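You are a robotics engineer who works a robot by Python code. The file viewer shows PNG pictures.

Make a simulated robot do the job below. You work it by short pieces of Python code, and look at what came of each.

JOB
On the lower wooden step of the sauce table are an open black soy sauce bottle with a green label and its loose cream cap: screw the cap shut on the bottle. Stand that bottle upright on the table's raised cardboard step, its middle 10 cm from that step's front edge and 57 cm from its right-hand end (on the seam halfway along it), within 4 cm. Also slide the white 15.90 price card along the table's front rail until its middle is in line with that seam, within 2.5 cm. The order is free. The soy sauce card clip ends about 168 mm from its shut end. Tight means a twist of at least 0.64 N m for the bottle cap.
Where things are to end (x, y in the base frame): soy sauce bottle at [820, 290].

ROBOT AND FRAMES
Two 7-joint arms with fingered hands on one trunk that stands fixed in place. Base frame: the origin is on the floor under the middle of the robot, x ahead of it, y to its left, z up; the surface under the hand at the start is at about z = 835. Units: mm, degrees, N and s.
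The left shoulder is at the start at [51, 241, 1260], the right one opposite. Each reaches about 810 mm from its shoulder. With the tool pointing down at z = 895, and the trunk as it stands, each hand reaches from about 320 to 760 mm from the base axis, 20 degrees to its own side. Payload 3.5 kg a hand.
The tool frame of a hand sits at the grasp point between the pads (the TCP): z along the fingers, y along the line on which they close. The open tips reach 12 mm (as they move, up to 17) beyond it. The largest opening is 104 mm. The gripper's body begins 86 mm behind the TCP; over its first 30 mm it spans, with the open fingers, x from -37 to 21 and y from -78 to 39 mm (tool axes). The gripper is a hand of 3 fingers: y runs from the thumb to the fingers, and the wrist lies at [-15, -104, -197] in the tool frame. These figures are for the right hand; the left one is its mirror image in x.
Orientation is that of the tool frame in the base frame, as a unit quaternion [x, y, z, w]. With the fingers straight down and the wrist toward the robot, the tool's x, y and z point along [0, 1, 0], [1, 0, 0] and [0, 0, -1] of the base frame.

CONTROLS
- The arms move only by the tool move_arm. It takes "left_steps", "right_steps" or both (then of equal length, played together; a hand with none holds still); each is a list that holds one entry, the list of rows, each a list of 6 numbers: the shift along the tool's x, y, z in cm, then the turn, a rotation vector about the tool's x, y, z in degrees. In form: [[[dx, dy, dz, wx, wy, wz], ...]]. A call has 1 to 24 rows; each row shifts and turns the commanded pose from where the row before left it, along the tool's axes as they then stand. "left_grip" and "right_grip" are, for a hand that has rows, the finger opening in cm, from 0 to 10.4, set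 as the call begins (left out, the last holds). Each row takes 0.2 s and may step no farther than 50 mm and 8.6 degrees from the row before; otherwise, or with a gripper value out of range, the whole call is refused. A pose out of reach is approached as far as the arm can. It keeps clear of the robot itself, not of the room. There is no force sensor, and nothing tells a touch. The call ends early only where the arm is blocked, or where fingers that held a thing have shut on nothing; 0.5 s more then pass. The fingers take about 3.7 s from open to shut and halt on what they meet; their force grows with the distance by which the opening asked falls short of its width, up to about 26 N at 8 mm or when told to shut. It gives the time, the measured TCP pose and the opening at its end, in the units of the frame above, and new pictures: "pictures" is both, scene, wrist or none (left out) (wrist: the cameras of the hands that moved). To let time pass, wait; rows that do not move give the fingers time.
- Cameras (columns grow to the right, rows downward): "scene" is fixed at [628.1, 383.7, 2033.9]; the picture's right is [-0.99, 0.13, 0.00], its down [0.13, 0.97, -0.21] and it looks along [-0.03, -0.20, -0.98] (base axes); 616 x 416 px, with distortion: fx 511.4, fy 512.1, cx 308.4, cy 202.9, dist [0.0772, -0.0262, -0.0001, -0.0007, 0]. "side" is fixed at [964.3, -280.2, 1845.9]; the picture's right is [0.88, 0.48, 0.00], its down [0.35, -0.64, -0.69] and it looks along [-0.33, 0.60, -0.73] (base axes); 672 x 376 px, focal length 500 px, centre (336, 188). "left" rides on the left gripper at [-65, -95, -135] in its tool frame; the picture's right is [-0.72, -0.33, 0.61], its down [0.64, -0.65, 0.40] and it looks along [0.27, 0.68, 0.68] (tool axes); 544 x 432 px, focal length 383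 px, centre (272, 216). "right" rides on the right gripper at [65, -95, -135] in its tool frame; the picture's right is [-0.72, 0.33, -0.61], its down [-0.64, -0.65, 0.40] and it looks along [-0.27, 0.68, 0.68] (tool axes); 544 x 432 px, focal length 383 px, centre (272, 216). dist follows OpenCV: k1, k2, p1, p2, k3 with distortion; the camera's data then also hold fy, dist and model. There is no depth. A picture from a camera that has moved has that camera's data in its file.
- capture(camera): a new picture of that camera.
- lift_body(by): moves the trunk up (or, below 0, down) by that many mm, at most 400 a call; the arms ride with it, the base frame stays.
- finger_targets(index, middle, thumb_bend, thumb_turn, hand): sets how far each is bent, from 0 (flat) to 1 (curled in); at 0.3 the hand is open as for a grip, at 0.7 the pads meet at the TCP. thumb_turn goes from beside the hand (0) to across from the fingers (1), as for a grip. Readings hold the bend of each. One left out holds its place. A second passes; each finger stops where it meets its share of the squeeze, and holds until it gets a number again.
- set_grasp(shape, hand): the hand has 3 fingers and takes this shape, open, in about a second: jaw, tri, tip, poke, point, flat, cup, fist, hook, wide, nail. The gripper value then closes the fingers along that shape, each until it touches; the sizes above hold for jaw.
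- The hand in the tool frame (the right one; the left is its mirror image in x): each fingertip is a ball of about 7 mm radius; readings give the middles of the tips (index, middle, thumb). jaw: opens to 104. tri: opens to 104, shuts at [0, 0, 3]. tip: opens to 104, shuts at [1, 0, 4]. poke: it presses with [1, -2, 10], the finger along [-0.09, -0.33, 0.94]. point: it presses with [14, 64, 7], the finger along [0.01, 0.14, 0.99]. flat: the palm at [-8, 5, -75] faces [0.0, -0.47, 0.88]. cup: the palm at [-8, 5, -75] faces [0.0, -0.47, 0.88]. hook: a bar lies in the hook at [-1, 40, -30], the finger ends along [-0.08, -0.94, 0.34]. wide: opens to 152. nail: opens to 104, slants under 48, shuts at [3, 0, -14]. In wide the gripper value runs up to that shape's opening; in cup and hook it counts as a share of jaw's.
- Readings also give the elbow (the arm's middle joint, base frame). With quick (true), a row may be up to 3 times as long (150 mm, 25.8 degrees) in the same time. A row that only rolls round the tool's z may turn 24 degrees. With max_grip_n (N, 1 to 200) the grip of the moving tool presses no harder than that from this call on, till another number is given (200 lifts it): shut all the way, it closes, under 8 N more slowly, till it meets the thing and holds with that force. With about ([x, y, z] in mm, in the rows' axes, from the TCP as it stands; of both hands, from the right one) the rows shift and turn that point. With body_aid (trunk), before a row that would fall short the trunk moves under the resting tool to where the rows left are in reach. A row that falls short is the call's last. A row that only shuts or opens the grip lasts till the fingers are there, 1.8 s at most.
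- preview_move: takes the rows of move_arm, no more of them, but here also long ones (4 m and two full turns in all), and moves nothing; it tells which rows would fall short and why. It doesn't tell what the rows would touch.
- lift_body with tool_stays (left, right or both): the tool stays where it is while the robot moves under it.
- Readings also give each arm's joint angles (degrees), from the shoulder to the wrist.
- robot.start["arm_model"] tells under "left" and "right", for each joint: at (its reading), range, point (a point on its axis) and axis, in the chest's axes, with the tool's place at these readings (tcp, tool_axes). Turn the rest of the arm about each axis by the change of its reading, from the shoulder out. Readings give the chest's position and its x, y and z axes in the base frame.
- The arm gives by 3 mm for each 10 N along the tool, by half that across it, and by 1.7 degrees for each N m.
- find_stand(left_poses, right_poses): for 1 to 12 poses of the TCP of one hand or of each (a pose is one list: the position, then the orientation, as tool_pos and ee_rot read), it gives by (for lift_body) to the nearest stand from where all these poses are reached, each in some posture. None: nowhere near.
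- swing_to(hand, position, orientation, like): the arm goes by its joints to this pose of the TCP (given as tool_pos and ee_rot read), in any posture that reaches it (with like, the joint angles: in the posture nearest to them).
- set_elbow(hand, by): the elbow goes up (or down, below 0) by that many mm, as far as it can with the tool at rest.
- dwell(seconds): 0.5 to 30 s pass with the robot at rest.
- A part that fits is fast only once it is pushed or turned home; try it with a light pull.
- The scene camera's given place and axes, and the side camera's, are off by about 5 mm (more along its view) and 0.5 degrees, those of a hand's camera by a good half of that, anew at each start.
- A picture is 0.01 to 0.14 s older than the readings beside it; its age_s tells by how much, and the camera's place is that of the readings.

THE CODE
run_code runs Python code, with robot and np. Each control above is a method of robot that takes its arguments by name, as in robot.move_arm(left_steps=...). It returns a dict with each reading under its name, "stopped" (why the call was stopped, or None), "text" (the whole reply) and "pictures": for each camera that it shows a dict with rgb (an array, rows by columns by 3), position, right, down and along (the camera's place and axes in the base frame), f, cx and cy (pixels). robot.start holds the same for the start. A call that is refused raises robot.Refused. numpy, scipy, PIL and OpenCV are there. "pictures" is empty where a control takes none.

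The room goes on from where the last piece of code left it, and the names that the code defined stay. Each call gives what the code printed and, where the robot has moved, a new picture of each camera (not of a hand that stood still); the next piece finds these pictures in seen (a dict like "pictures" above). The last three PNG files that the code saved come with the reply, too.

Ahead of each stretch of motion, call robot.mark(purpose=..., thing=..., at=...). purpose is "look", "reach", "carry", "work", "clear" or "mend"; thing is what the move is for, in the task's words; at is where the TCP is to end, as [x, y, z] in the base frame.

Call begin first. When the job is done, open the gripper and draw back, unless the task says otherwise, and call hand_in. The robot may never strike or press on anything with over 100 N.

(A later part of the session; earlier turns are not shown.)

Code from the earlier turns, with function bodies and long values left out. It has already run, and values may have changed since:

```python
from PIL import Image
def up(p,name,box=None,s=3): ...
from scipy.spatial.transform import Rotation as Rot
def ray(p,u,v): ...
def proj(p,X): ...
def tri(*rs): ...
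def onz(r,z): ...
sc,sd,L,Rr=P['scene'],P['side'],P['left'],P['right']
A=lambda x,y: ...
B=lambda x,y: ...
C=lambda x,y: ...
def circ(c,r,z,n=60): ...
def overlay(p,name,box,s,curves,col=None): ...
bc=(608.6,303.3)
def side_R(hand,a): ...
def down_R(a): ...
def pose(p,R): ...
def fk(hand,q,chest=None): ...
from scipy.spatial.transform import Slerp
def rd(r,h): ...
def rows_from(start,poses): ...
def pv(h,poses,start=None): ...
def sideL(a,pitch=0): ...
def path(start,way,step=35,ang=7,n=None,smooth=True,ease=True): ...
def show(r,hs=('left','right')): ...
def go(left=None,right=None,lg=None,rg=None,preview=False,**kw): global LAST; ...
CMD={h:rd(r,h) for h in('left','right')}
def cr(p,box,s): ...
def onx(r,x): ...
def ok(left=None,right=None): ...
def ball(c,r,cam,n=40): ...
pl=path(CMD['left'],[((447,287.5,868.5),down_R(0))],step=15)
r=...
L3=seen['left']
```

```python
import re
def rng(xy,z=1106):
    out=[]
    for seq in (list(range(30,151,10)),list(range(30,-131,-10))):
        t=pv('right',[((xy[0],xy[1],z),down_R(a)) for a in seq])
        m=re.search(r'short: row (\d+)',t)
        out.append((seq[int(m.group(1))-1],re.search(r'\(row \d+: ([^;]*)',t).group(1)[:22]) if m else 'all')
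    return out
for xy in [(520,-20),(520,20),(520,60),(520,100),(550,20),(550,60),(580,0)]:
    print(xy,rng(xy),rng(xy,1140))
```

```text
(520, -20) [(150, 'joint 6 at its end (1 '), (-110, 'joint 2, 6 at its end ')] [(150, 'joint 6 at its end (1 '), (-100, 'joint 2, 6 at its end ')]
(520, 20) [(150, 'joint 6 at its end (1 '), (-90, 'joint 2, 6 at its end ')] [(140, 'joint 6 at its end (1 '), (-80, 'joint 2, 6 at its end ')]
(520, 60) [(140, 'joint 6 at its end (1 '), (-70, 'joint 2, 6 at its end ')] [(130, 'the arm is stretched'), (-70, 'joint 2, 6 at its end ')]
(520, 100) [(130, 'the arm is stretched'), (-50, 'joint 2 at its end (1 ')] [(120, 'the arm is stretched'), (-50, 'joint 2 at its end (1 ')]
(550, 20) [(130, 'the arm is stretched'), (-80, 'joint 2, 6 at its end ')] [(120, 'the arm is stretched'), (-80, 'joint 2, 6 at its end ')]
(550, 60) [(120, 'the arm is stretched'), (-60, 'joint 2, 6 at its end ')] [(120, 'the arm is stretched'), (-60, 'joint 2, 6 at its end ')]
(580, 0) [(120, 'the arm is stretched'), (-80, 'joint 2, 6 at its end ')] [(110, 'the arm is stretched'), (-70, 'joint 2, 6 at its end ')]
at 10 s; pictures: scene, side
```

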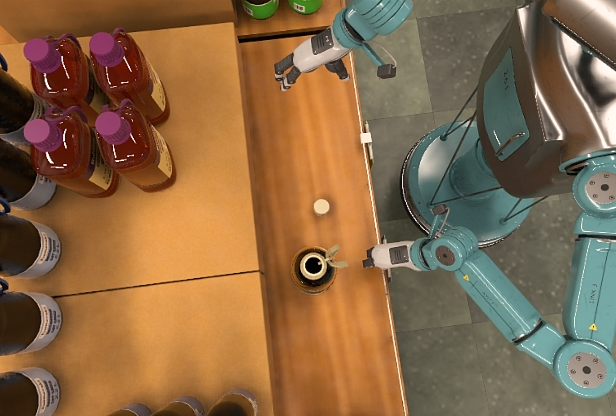

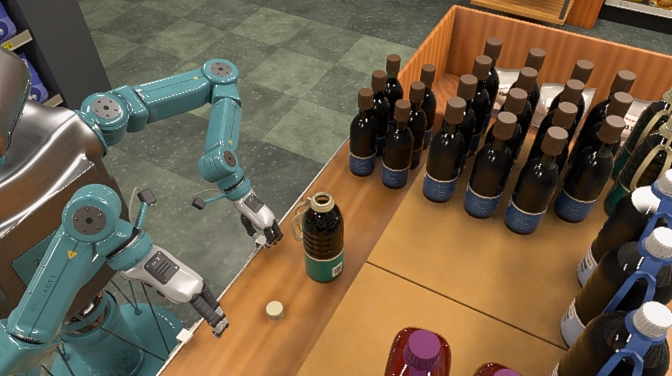

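```python
def handpts(h,half=92):
    s=1 if h=='right' else -1
    pts=[]
    for x in(-18,13):
        for y,z in[(half,-15),(half-12,0),(half-18,-10),(half-5,-35),(65,-60),(40,-86),(50,-45)]: pts.append((s*x,y,z))
    for x in(-12,12):
        for y,z in[(-half,-15),(-half+12,0),(-half+18,-10),(-half+8,-40),(-65,-70),(-50,-45)]: pts.append((s*x,y,z))
    for x in(-37,21):
        for y in(-78,-20,39):
            for z in(-86,-116): pts.append((s*x,y,z))
    for d in[(25,0,0),(-25,0,0),(0,25,0),(0,-25,0),(0,0,25)]: pts.append((s*65+d[0],-95+d[1],-135+d[2]))
    for d in[(45,0,0),(-45,0,0),(0,45,0),(0,-45,0),(0,0,45)]: pts.append((-s*15+d[0],-104+d[1],-197+d[2]))
    return np.array(pts,float)
BC=np.array([608.8,303.5])
RG=sideL(-45,10);app=np.array([np.cos(np.radians(-45)),np.sin(np.radians(-45)),0])
G0=np.r_[BC,915]+15*app
pre=G0-88*RG[:,2]
wl=[((449,298,912),down_R(0)),((488,368,940),Slerp([0,1],Rot.from_matrix([down_R(0),RG]))(.6).as_matrix()),(pre,RG)]
pl=path(CMD['left'],wl,step=25,ang=7.5)
for p,R in pl:
    W=p+handpts('left')@R.T
    print(p.round(0),'bottle',(np.linalg.norm(W[:,:2]-BC,axis=1).min()-45).round(0),'minz',W[:,2].min().round(0),'maxx',W[:,0].max().round(0),'maxy',W[:,1].max().round(0))
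CAP=np.array([568.5,150.5])
RC=down_R(35);capoff=np.array([-2.5,0,0])
pr=path(CMD['right'],[(np.r_[CAP,0]-RC@capoff+[0,-22,950],RC),(np.r_[CAP,895]-RC@capoff,RC)],n=len(pl))
print(len(pl),ok(left=pl,right=pr))
print(min(np.linalg.norm((a[0]+handpts('left')@a[1].T)[:,None]-(b[0]+handpts('right',70)@b[1].T)[None],axis=2).min() for a,b in zip(pl,pr)))
```

```text
[447. 290. 883.] bottle 25.0 minz 883.0 maxx 539.0 maxy 350.0
[448. 296. 908.] bottle 24.0 minz 908.0 maxx 540.0 maxy 356.0
[450. 304. 917.] bottle 22.0 minz 914.0 maxx 542.0 maxy 374.0
[453. 314. 923.] bottle 20.0 minz 916.0 maxx 545.0 maxy 398.0
[458. 327. 929.] bottle 23.0 minz 918.0 maxx 548.0 maxy 422.0
[463. 340. 933.] bottle 32.0 minz 919.0 maxx 551.0 maxy 443.0
[469. 352. 936.] bottle 41.0 minz 920.0 maxx 555.0 maxy 461.0
[476. 361. 939.] bottle 49.0 minz 920.0 maxx 559.0 maxy 474.0
[483. 367. 940.] bottle 56.0 minz 920.0 maxx 563.0 maxy 481.0
[491. 368. 940.] bottle 60.0 minz 920.0 maxx 567.0 maxy 483.0
[502. 367. 939.] bottle 62.0 minz 920.0 maxx 574.0 maxy 485.0
[516. 366. 938.] bottle 63.0 minz 920.0 maxx 584.0 maxy 485.0
[532. 363. 936.] bottle 63.0 minz 919.0 maxx 595.0 maxy 481.0
[549. 358. 932.] bottle 62.0 minz 914.0 maxx 609.0 maxy 473.0
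[558. 354. 930.] bottle 61.0 minz 905.0 maxx 616.0 maxy 467.0
15 True
139.20167897410133
at 10 s; pictures: scene, side
```

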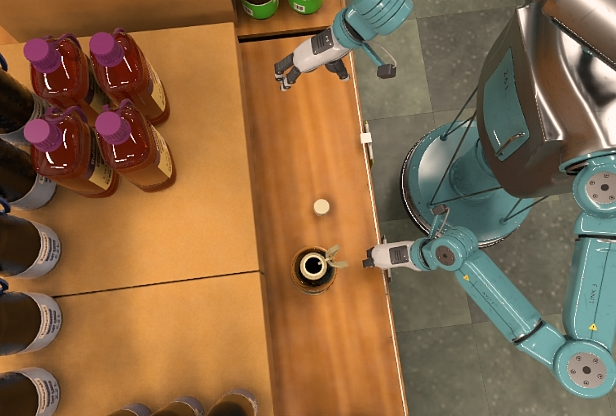

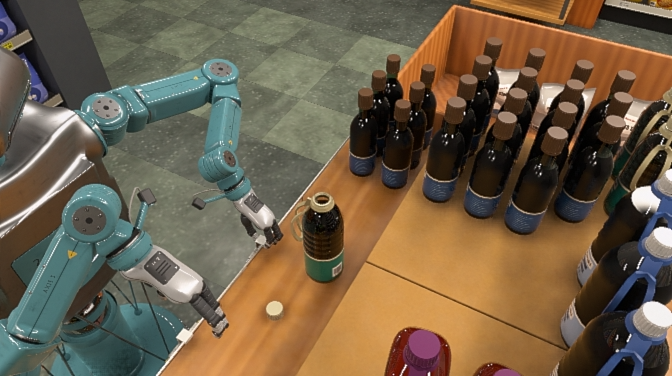

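```python
robot.mark(purpose='clear',thing='white 15.90 price card',at=[444,287,867])
r=robot.set_grasp(shape='wide',hand='left');LAST=r;show(r)
robot.mark(purpose='reach',thing='soy sauce bottle (left hand) and cream cap (right hand)',at=[float(v) for v in G0.round()])
if ok(left=pl,right=pr): r=go(left=pl,right=pr,lg=12.6,rg=6.0)
```

```text
t 10.6 stopped None chest [65.6, -0.2, 1141.7]
left [444.9 285.8 870.2] err [-2.1 -1.7  1.7] rot err [-0.16  0.49  0.16] w 144.6 bend [0.17, 0.19, 0.0, 1.0] 
  tips [[-6.3, 79.4, -10.5], [10.5, 78.0, -10.4], [1.8, -80.7, -11.3]] q [70.6, 75.9, -74.0, 135.9, 42.2, -68.8, 67.2] elbow [179.5, 527.2, 1093.9]
right [ 566.7  -36.2 1132.9] err [ 1.   0.7 -0.4] rot err [ 0.08 -0.08  0.  ] w 103.6 bend [0.3, 0.3, 0.3, 0.97] 
  tips [[6.3, 58.4, 3.5], [-11.6, 59.7, 4.1], [-0.2, -59.2, 2.2]] q [99.2, 6.5, -48.7, 86.7, 44.5, -115.2, 54.8] elbow [387.4, -251.6, 1148.5]
t 15.6 stopped None chest [65.5, -0.2, 1142.2]
left [556.1 352.6 929.2] err [-2.  -1.6 -1.1] rot err [ 0.13  0.57 -0.06] w 126.0 bend [0.24, 0.24, 0.0, 1.0] 
  tips [[-6.6, 70.0, -3.4], [11.0, 71.4, -3.0], [-0.1, -69.9, -4.0]] q [5.2, 20.7, 21.6, 113.8, 54.3, -37.6, 55.6] elbow [89.6, 355.6, 859.4]
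right [567.7 151.3 893.8] err [ 0.6 -1.2 -1.2] rot err [-0.15  0.21  0.08] w 59.6 bend [0.47, 0.47, 0.47, 1.0] 
  tips [[6.8, 37.5, 4.4], [-11.3, 37.1, 3.5], [-0.1, -37.7, 2.5]] q [92.0, -6.5, -87.0, 65.9, 56.3, -61.5, 43.3] elbow [377.3, -177.8, 1096.5]
{"left joints allow a turn about the tool's z of": [10.0, -140.0], "right joints allow a turn about the tool's z of": [40.0, -50.0]}
at 16 s; pictures: scene, right, left, side
```

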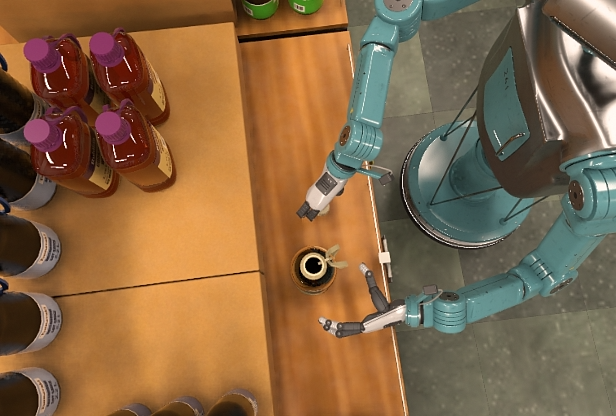

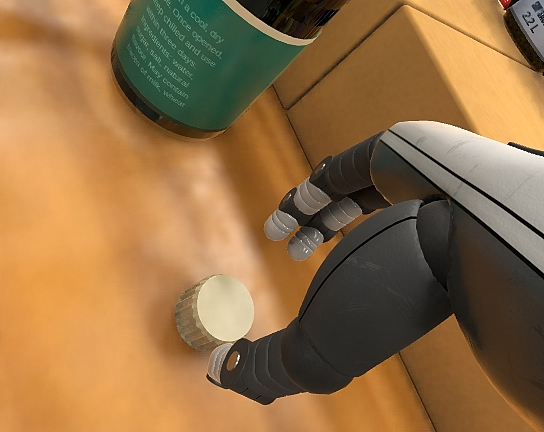

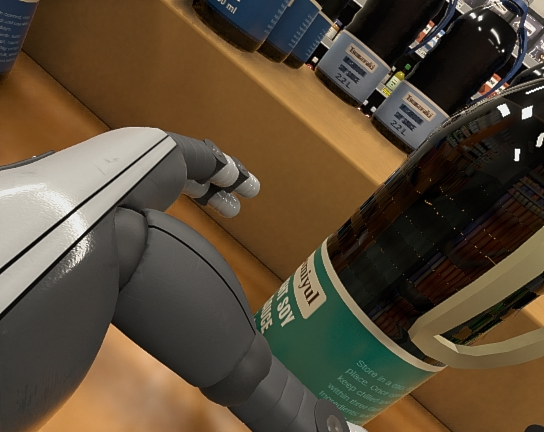

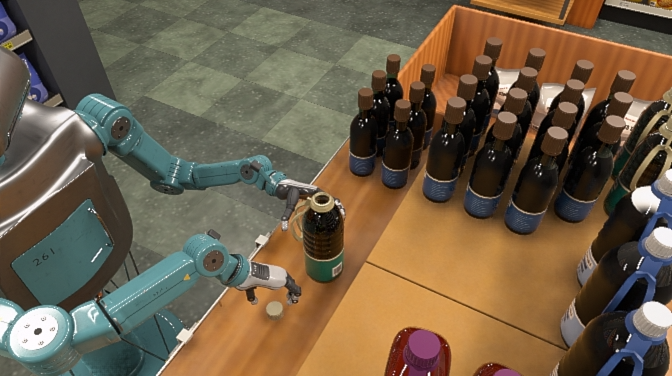

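```python
P4=dict(seen);R4=seen['right'];L4=seen['left'];ST4=LAST
print('clip',tri(ray(seen['scene'],384,257.5),ray(seen['side'],261.5,240)))
def tipsW(r,h):
    p,R=rd(r,h);return p+np.array(r[h+'_fingertips'])@R.T
overlay(R4,'a.png',(160,190,340,400),5,[ball(t,7,R4) for t in tipsW(LAST,'right')]+[circ(CAP,18.5,857),circ(CAP,18.5,835)])
overlay(L4,'b.png',(180,130,544,432),3,[ball(t,7,L4) for t in tipsW(LAST,'left')]+[circ(BC,45,935),circ(BC,45,1000),circ(BC,45,900)])
overlay(R4,'c.png',(90,0,340,160),4,[circ(BC,45,935),circ(BC,45,850),circ(BC,42,835)])
```

```text
clip (array([442. , 288.5, 867. ]), [0.4, 0.4])
at 16 s; pictures: a.png, b.png, c.png
```

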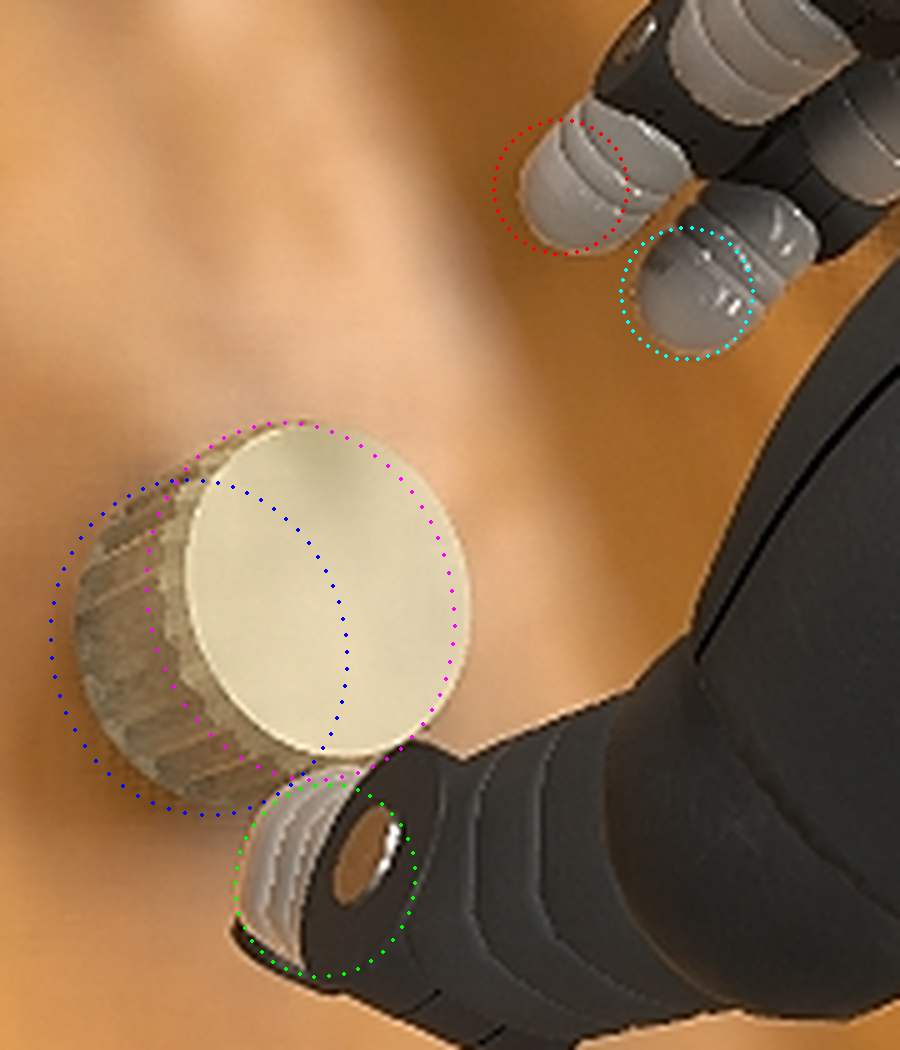

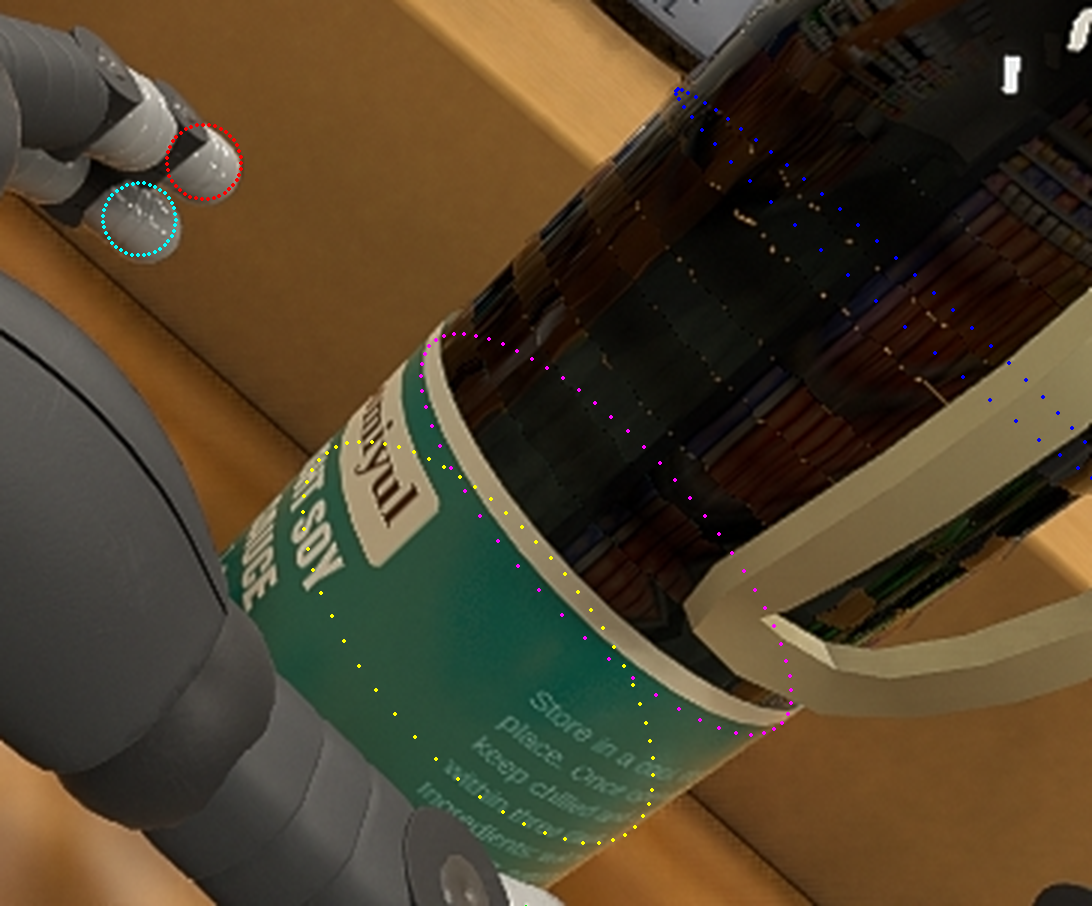

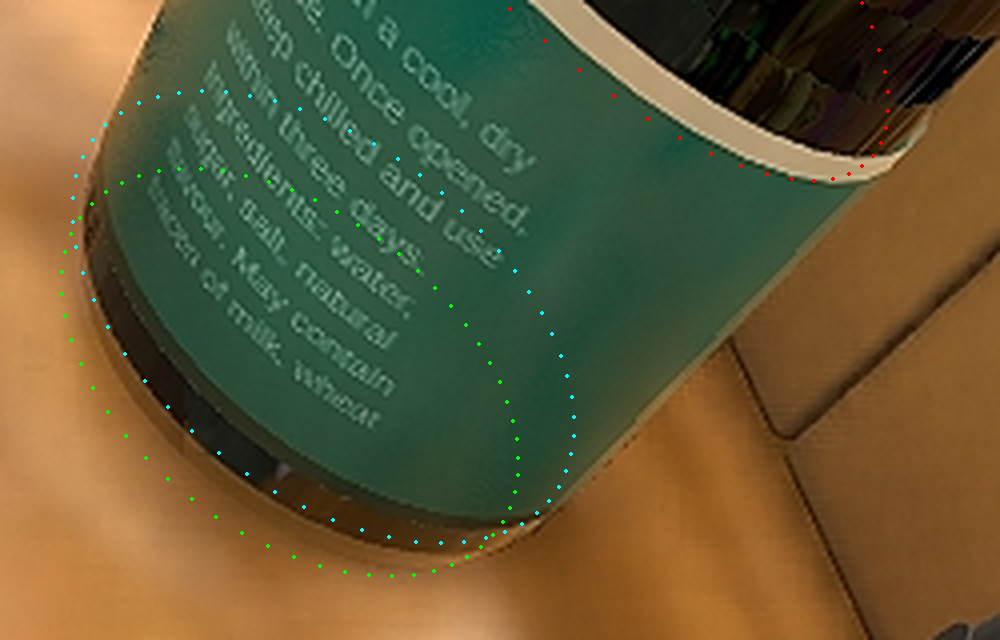

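```python
G1=G0+[2,1.5,-1]
pl=path(CMD['left'],[(G1,RG)],step=20)
pr=path(CMD['right'],[(np.r_[CAP,853]-RC@capoff+[0,1,0],RC)],n=len(pl))
robot.mark(purpose='reach',thing='soy sauce bottle (left hand) and cream cap (right hand)',at=[float(v) for v in G1.round()])
if ok(left=pl,right=pr):
    r=go(left=pl,right=pr,pictures='wrist')
    up(r['pictures']['left'],'a.png',None,1.5);up(r['pictures']['right'],'b.png',(160,190,340,400),4);R5=r['pictures']['right'];ST5=r
    if r['stopped'] is None:
        r=go(left=[CMD['left']],right=[CMD['right']],lg=0,rg=0,max_grip_n=200)
```

```text
t 17.3 stopped None chest [65.6, -0.2, 1142.2]
left [621.3 293.4 914.4] err [-0.1 -1.   0.4] rot err [ 0.19  0.72 -0.05] w 126.0 bend [0.24, 0.24, 0.0, 1.0] 
  tips [[-6.6, 70.0, -3.4], [11.0, 71.4, -3.0], [-0.1, -69.9, -4.0]] q [17.0, 11.9, 12.6, 105.4, 40.4, -36.6, 56.9] elbow [147.7, 310.8, 847.9]
right [567.  153.3 852.7] err [-0.1 -0.2 -0.3] rot err [-0.15  0.21  0.08] w 59.6 bend [0.47, 0.47, 0.47, 1.0] 
  tips [[6.8, 37.5, 4.4], [-11.3, 37.1, 3.5], [-0.1, -37.7, 2.5]] q [87.5, -7.5, -88.9, 63.3, 52.7, -57.9, 43.8] elbow [373.2, -171.7, 1072.2]
{"left joints allow a turn about the tool's z of": [20.0, -150.0], "right joints allow a turn about the tool's z of": [40.0, -50.0]}
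t 19.9 stopped None chest [65.5, 0.0, 1142.2]
left [619.3 294.4 915.6] err [-2.1  0.   1.6] rot err [0.19 0.45 0.19] w 90.1 bend [0.3, 0.4, 0.36, 0.98] 
  tips [[-6.0, 59.2, 3.1], [10.8, 45.4, 4.5], [-0.2, -51.9, 3.4]] q [16.8, 11.8, 12.8, 105.5, 40.3, -36.4, 57.0] elbow [147.6, 308.4, 848.8]
right [566.8 153.6 853. ] err [-0.3  0.1  0. ] rot err [-0.15  0.21  0.08] w 29.3 bend [0.61, 0.59, 0.57, 1.0] 
  tips [[6.3, 18.7, 3.5], [-11.3, 21.6, 3.8], [0.2, -24.3, 2.8]] q [87.6, -7.5, -88.9, 63.3, 52.7, -57.9, 43.8] elbow [373.2, -171.7, 1072.2]
{"left joints allow a turn about the tool's z of": [20.0, -150.0], "right joints allow a turn about the tool's z of": [40.0, -50.0]}
at 20 s; pictures: scene, right, left, side, a.png, b.png
```

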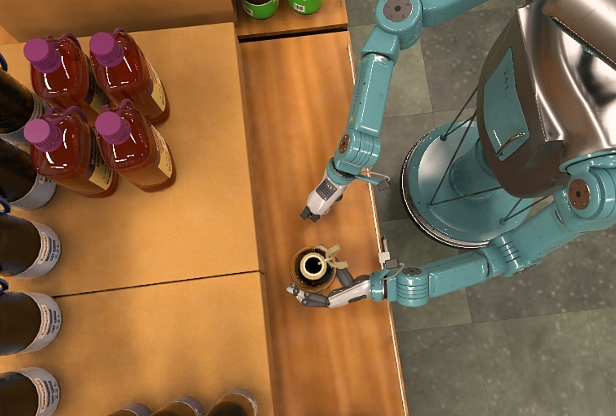

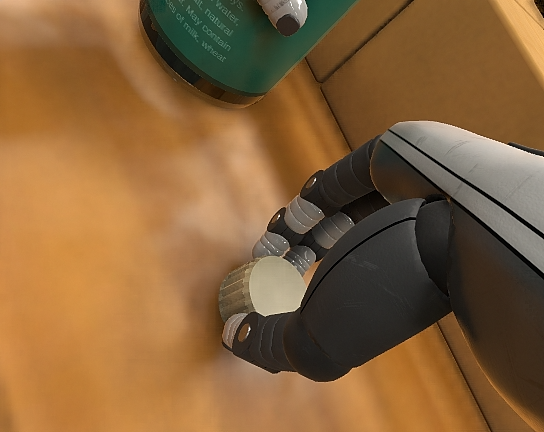

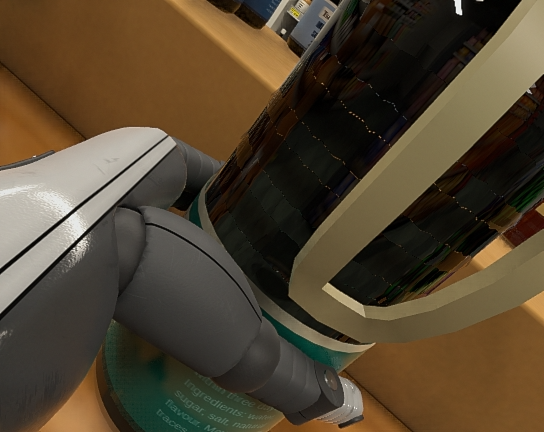

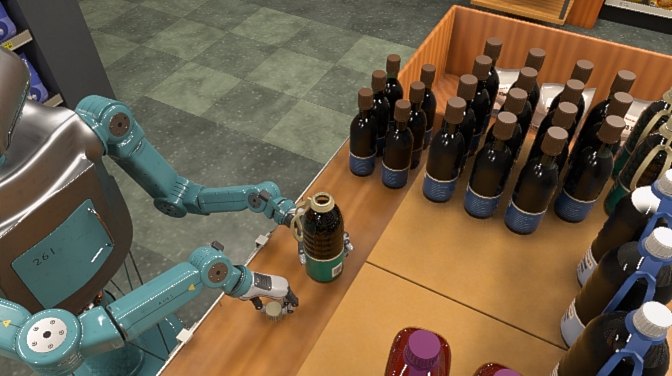

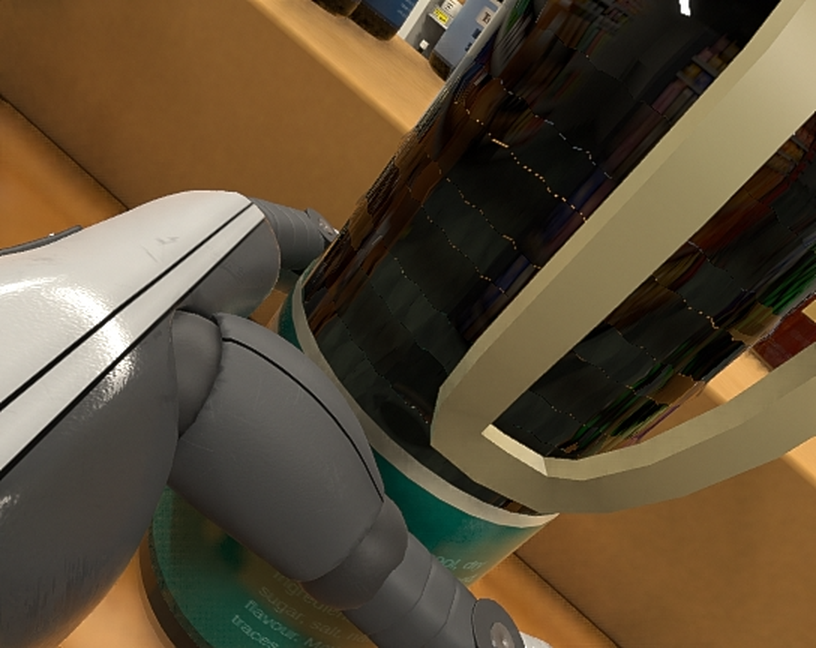

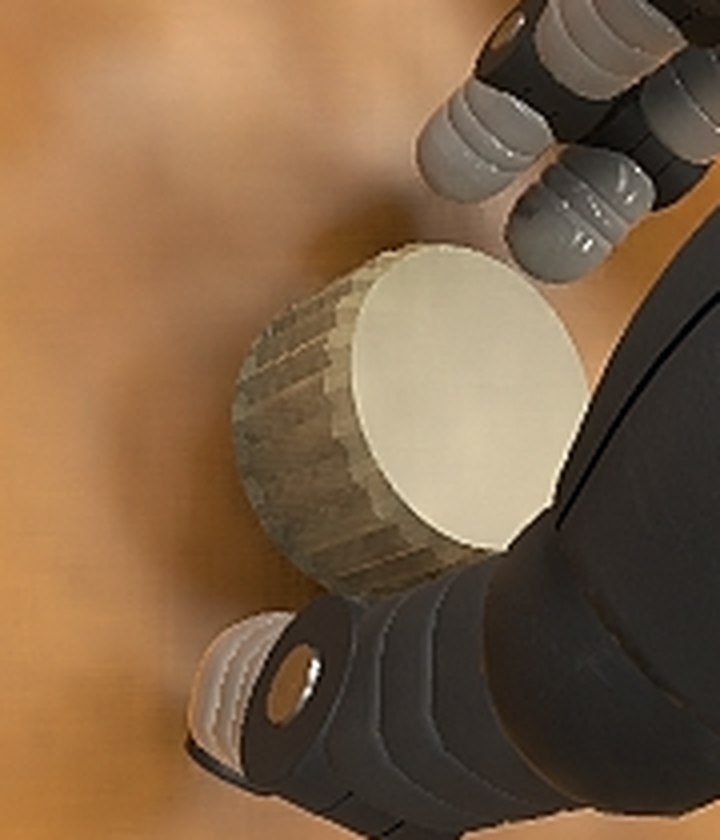

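```python
P6=dict(seen);ST6=LAST;R6=seen['right']
def circ3(t):
    t=np.array(t)[:,:2];A_=2*(t[1:]-t[0]);b=(t[1:]**2).sum(1)-(t[0]**2).sum();c=np.linalg.solve(A_,b);return c.round(1),np.linalg.norm(t[0]-c).round(1)
print(circ3(LAST['right_fingertips']))
def fixcam(p,du=4,dv=0):
    q=dict(p);q['cx']=p['cx']+du;q['cy']=p['cy']+dv;return q
overlay(fixcam(R5),'t1.png',(190,210,340,380),5,[ball(t,7,R5) for t in tipsW(ST5,'right')]+[circ(CAP,17,857),circ(CAP,18.3,835)])
overlay(fixcam(R6),'t2.png',(190,210,340,380),5,[ball(t,7,R6) for t in tipsW(ST6,'right')]+[circ(CAP,17,857),circ(CAP,18.3,835)])
def hcat(names,out):
    ims=[Image.open(n) for n in names];W=sum(i.width for i in ims);H=max(i.height for i in ims);o=Image.new('RGB',(W,H));x=0
    for i in ims:o.paste(i,(x,0));x+=i.width
    o.save(out)
    import os
    for n in names: os.remove(n)
hcat(['t1.png','t2.png'],'a.png')
up(P4['scene'],'t1.png',(275,230,385,325),7);up(P6['scene'],'t2.png',(275,230,385,325),7);hcat(['t1.png','t2.png'],'b.png')
up(P4['side'],'t1.png',(240,180,370,330),6);up(P6['side'],'t2.png',(240,180,370,330),6);hcat(['t1.png','t2.png'],'c.png')
```

```text
(array([-6.1, -1.5]), np.float64(23.7))
at 20 s; pictures: a.png, b.png, c.png
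```

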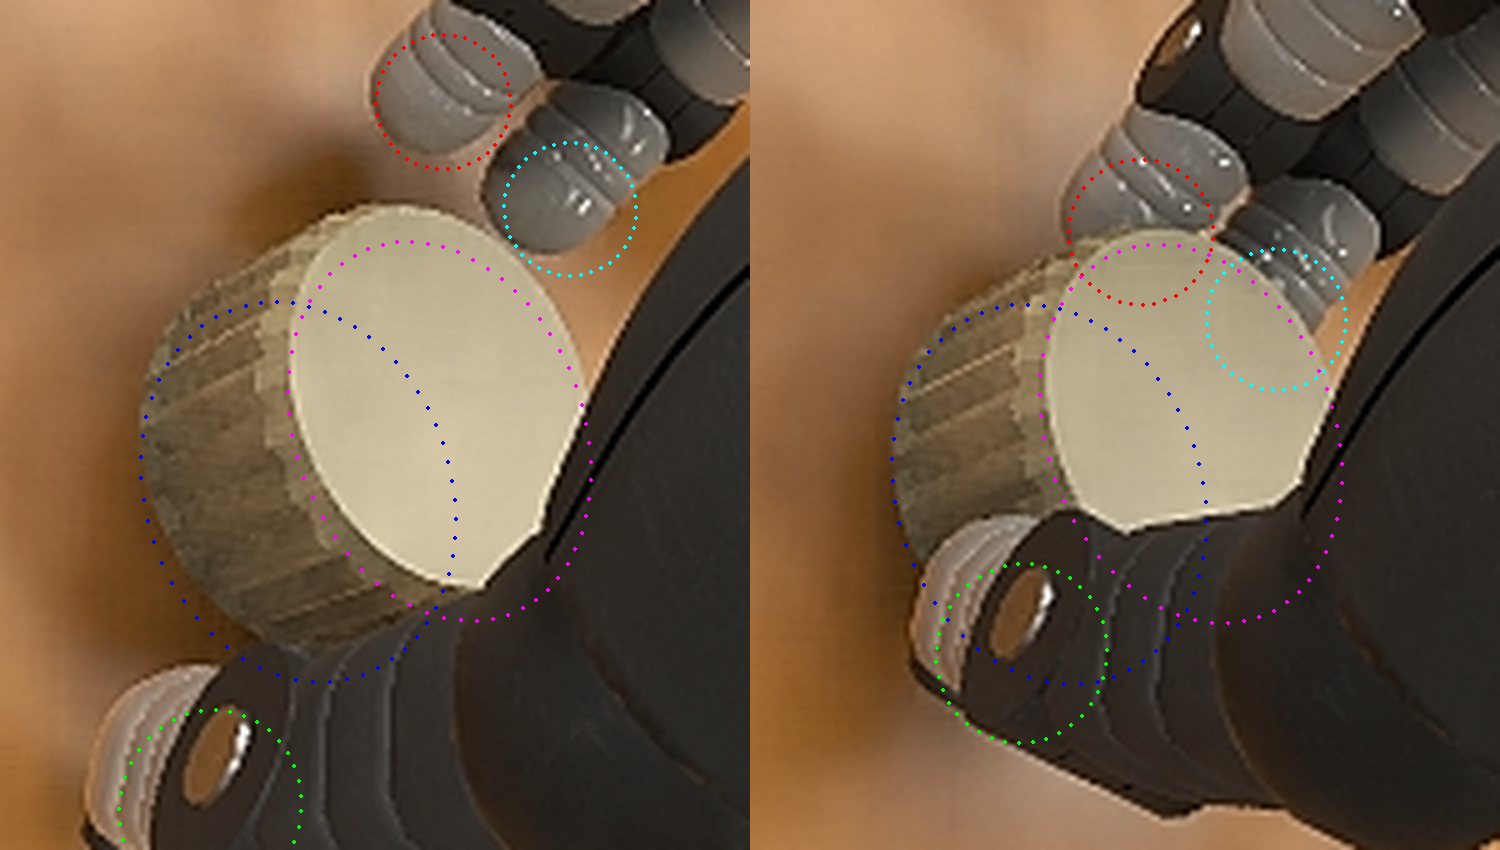

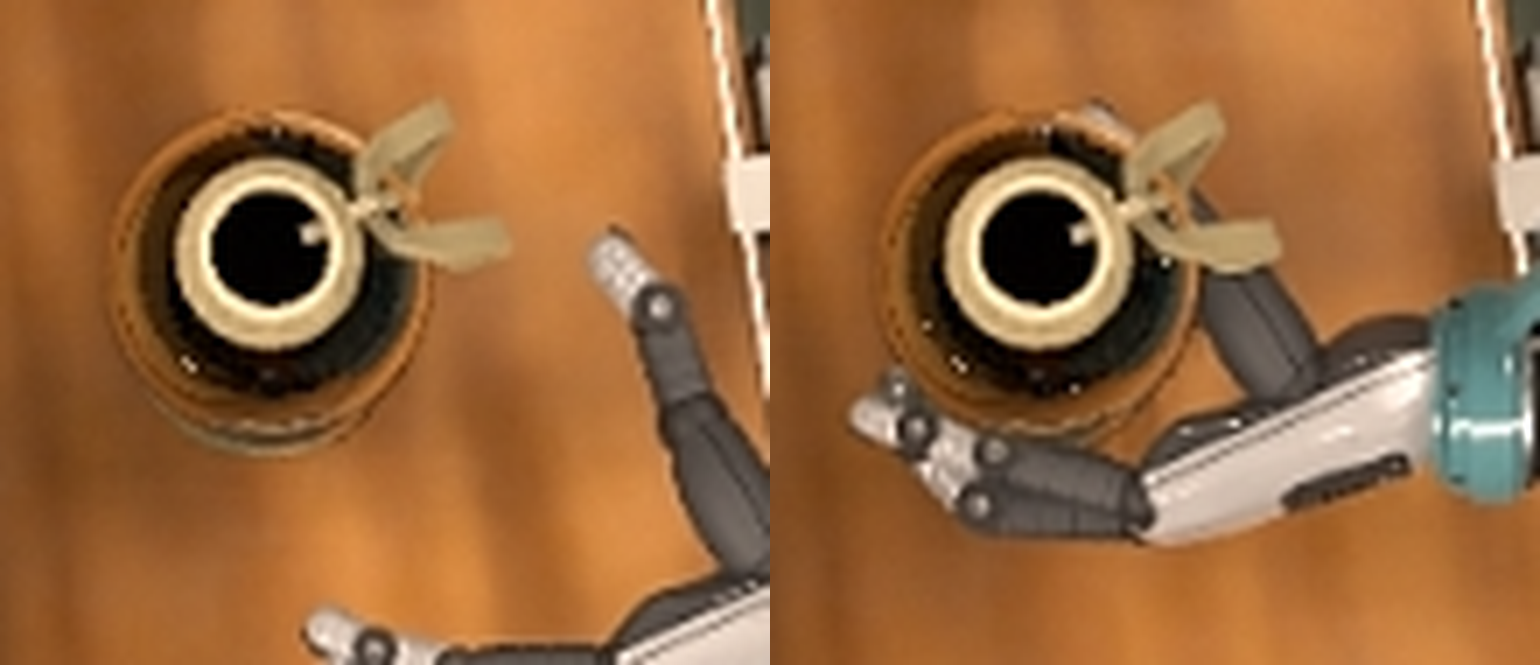

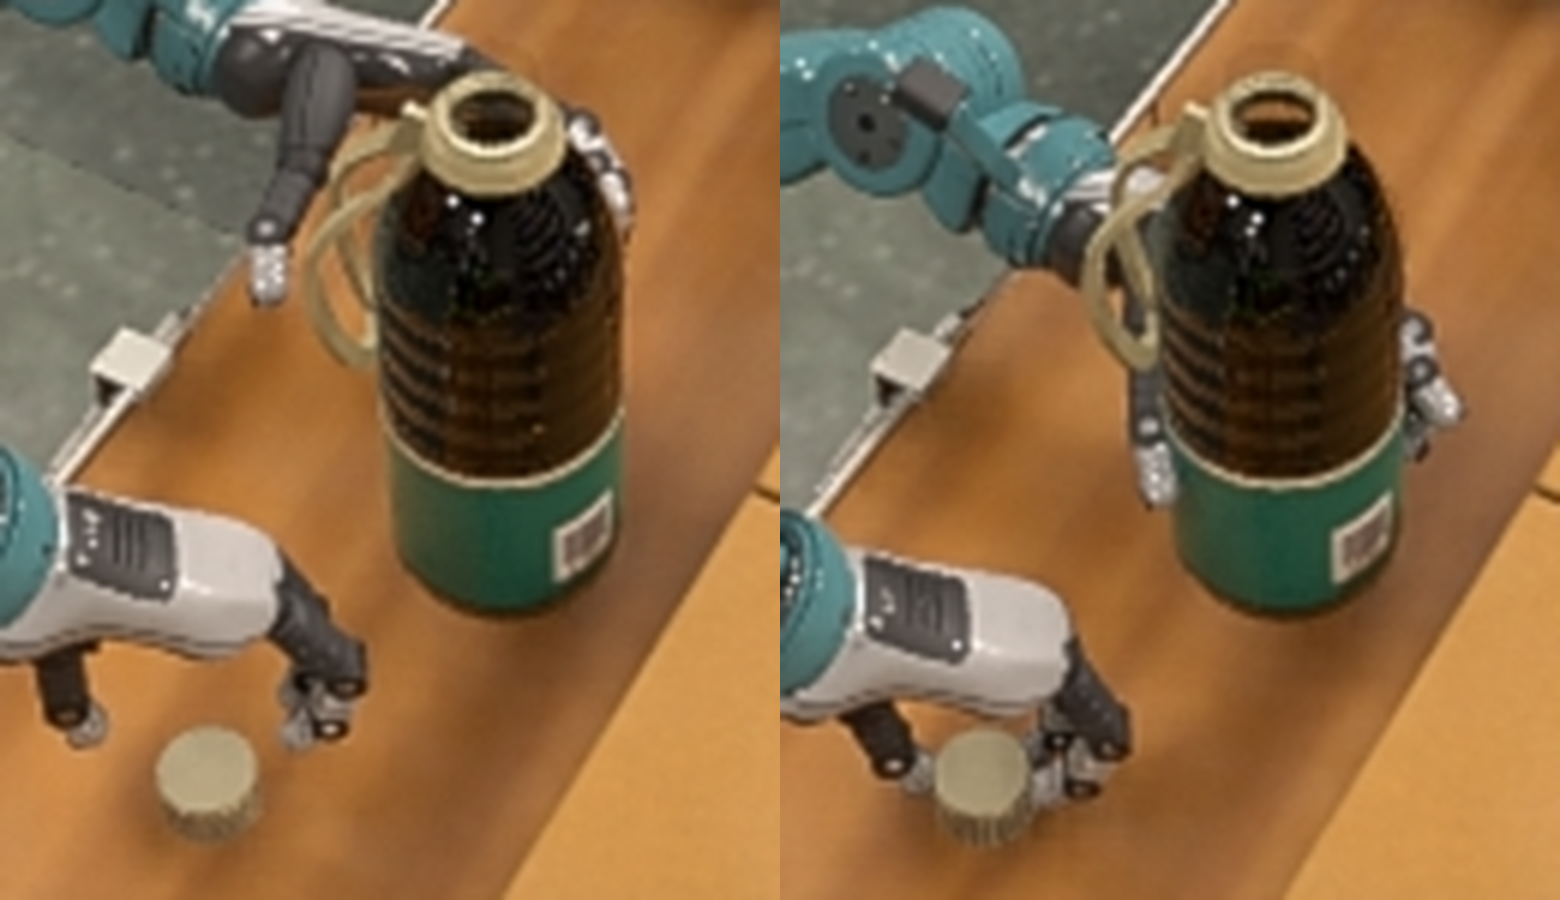

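```python
c=robot.capture(camera='left');print(c.keys());print(c['text'])
```

```text
dict_keys(['stopped', 'text', 'taken', 'pictures'])
taken
at 20 s; pictures: none, as the robot has not moved
```

```python
WS=np.array([522.,10.])
dxy=np.r_[WS-BC,0]
robot.mark(purpose='carry',thing='soy sauce bottle and cream cap, to where both hands reach',at=[float(v) for v in (G1+dxy).round()])
pr=path(CMD['right'],[((564,145,905),down_R(36)),((548,70,1040),down_R(55))],step=32)
pl=path(CMD['left'],[(G1+[0,0,22],RG)],n=len(pr))
if ok(left=pl,right=pr): r=go(left=pl,right=pr)
```

```text
t 22.6 stopped None chest [67.5, -0.6, 1141.9]
left [621.7 292.7 934.8] err [ 0.3 -1.7 -1.2] rot err [-0.09  0.66  0.04] w 89.1 bend [0.31, 0.41, 0.36, 0.99] 
  tips [[-3.1, 56.7, 2.8], [13.0, 44.7, 4.1], [1.8, -53.4, 2.5]] q [18.0, 12.7, 12.5, 108.4, 37.5, -39.7, 61.6] elbow [154.9, 314.3, 850.4]
right [ 546.1   70.  1040.6] err [-1.9  0.   0.6] rot err [0.1  0.33 0.34] w 27.3 bend [0.61, 0.59, 0.58, 1.0] 
  tips [[6.3, 17.3, 4.0], [-11.3, 21.6, 3.8], [0.2, -24.3, 2.8]] q [105.0, 11.3, -76.9, 81.9, 82.2, -68.8, 16.9] elbow [387.3, -271.9, 1168.7]
{"left joints allow a turn about the tool's z of": [330.0, -150.0], "right joints allow a turn about the tool's z of": [110.0, -60.0]}
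at 23 s; pictures: scene, right, left, side
```

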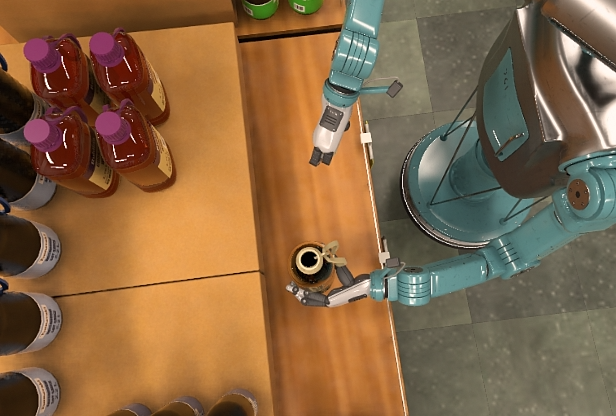

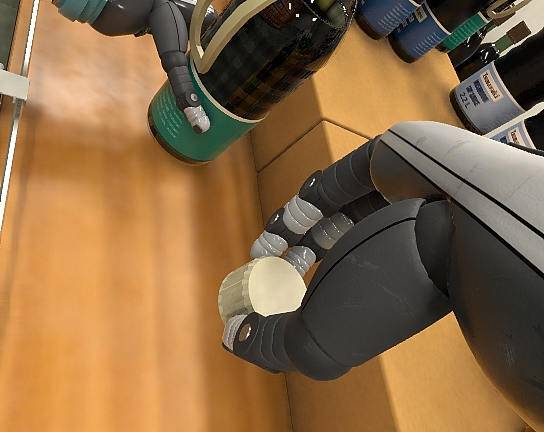

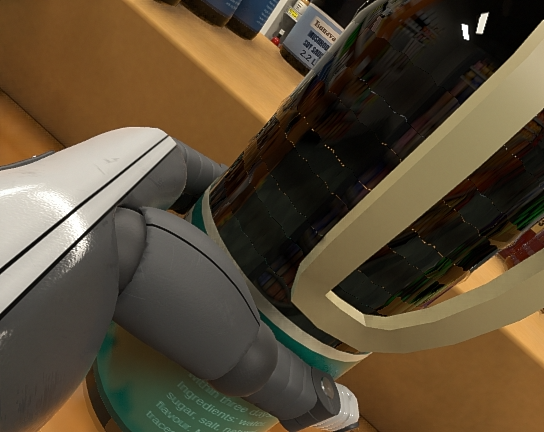

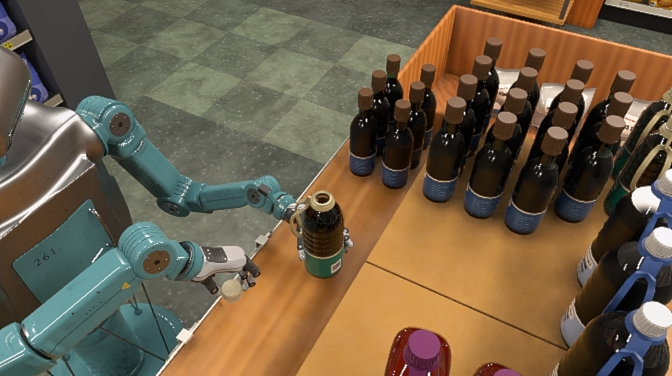

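```python
P7=dict(seen);ST7=LAST
up(P7['scene'],'t1.png',(275,230,385,325),7);up(P7['side'],'t2.png',(240,180,370,330),6);hcat(['t1.png','t2.png'],'a.png')
up(P7['right'],'b.png',(100,0,380,190),4)
up(P6['left'],'t1.png',None,1.5);up(P7['left'],'t2.png',None,1.5);hcat(['t1.png','t2.png'],'c.png')
```

```text
at 23 s; pictures: a.png, b.png, c.png
```

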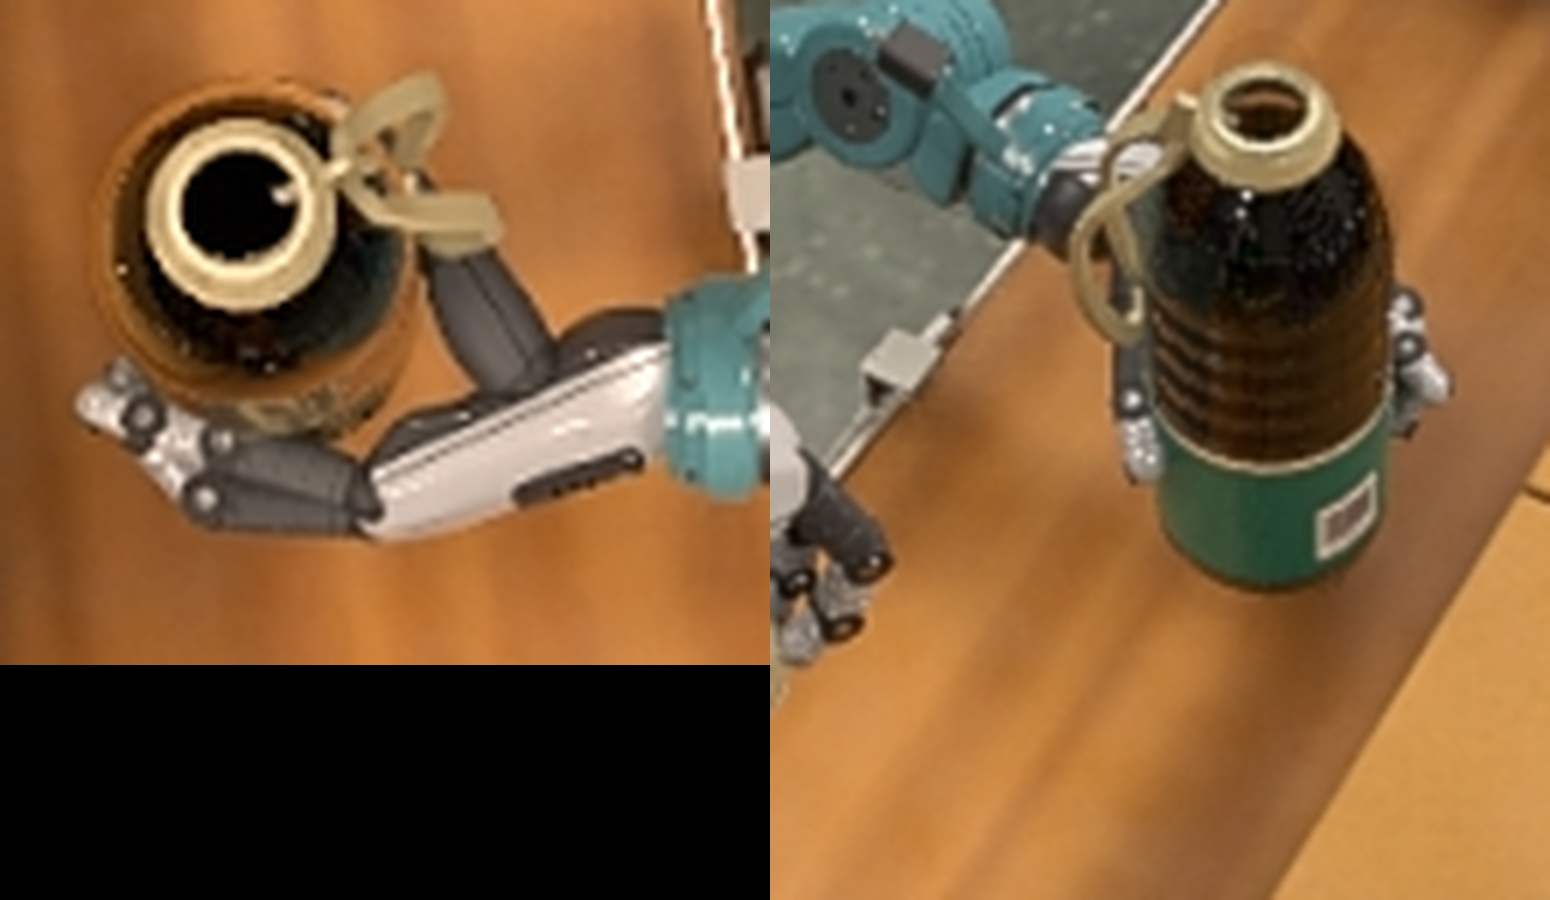

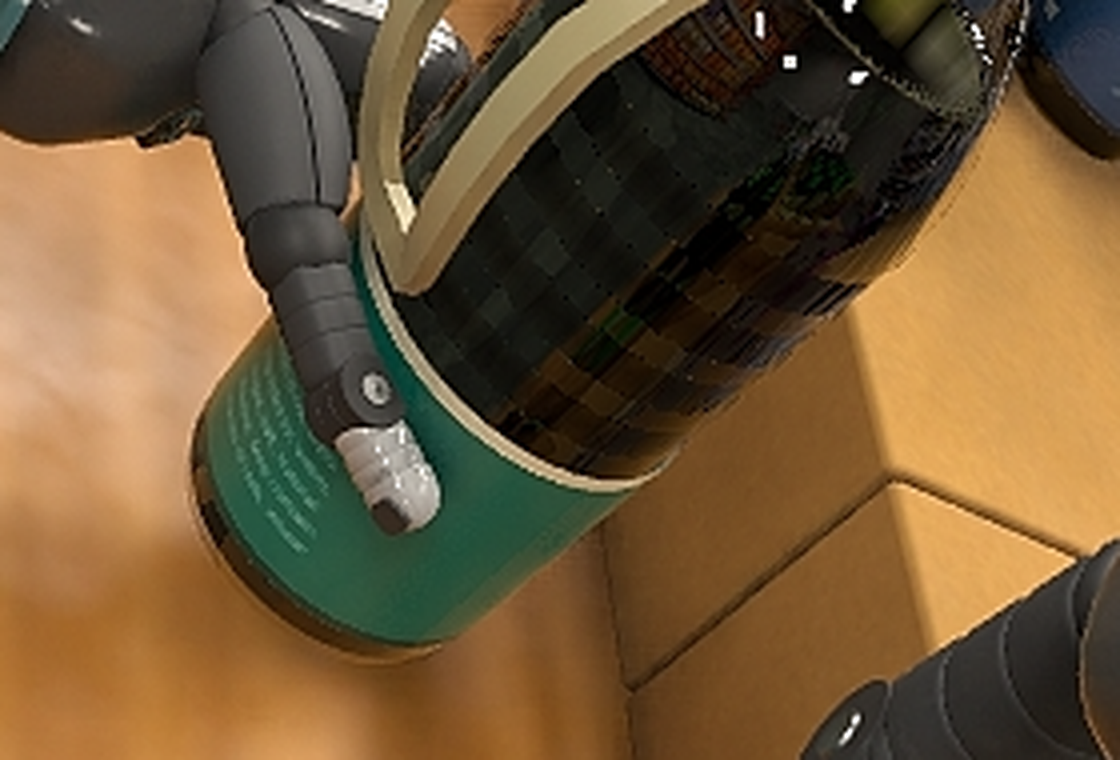

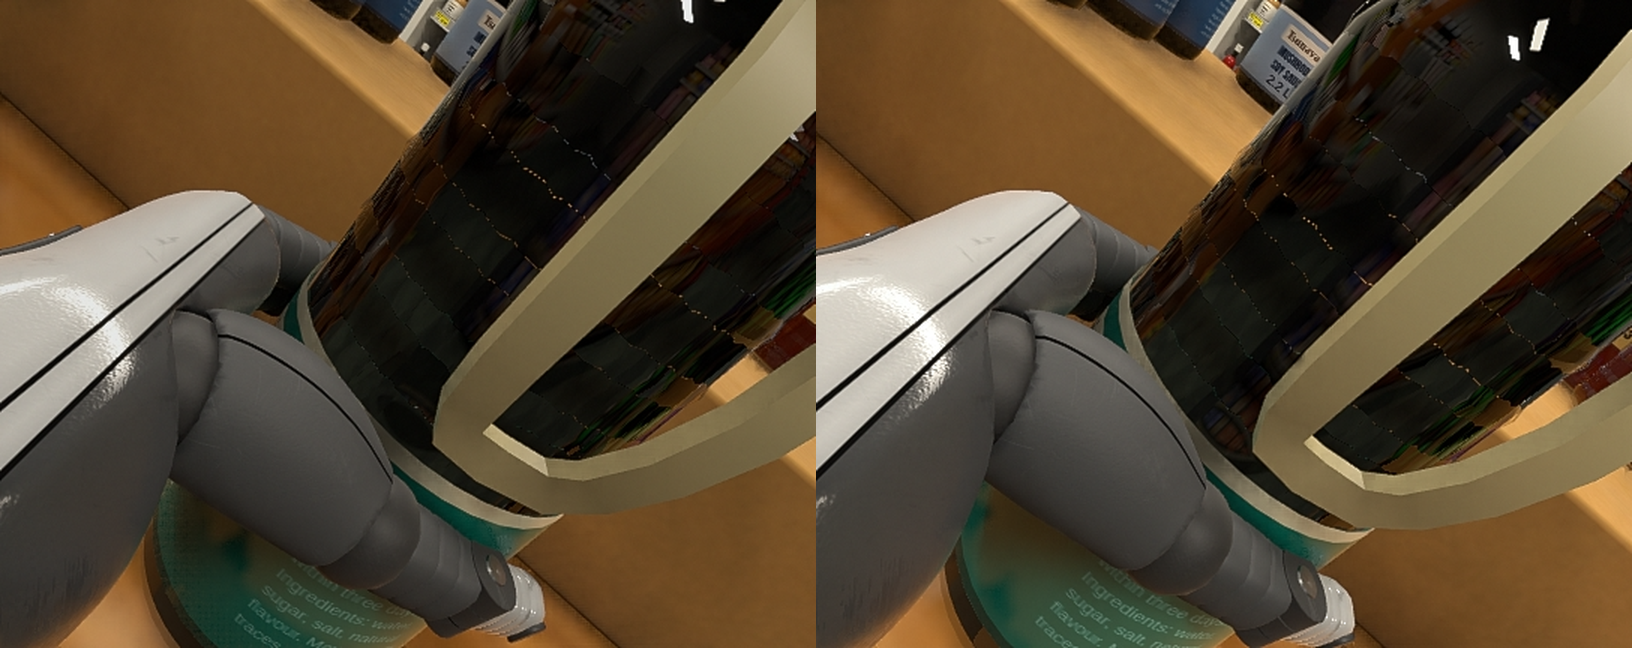

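```python
c6=tri(cr(sc,(275,230),7)(269,249),cr(sd,(240,180),6)(493,113))
c7=tri(cr(sc,(275,230),7)(239,208),cr(sd,(240,180),6)(495,108))
print(c6,c7)
d=c7[0]-c6[0]-(rd(ST7,'left')[0]-rd(ST6,'left')[0]);print(d,np.degrees(np.hypot(*d[:2])/178))
```

```text
(array([ 609. ,  303.9, 1093.2]), [0.5, 0.5]) (array([ 615.8,  293.9, 1108.9]), [0.3, 0.3])
[ 4.4 -8.3 -3.5] 3.0238482121281014
at 23 s; pictures: none, as the robot has not moved
```

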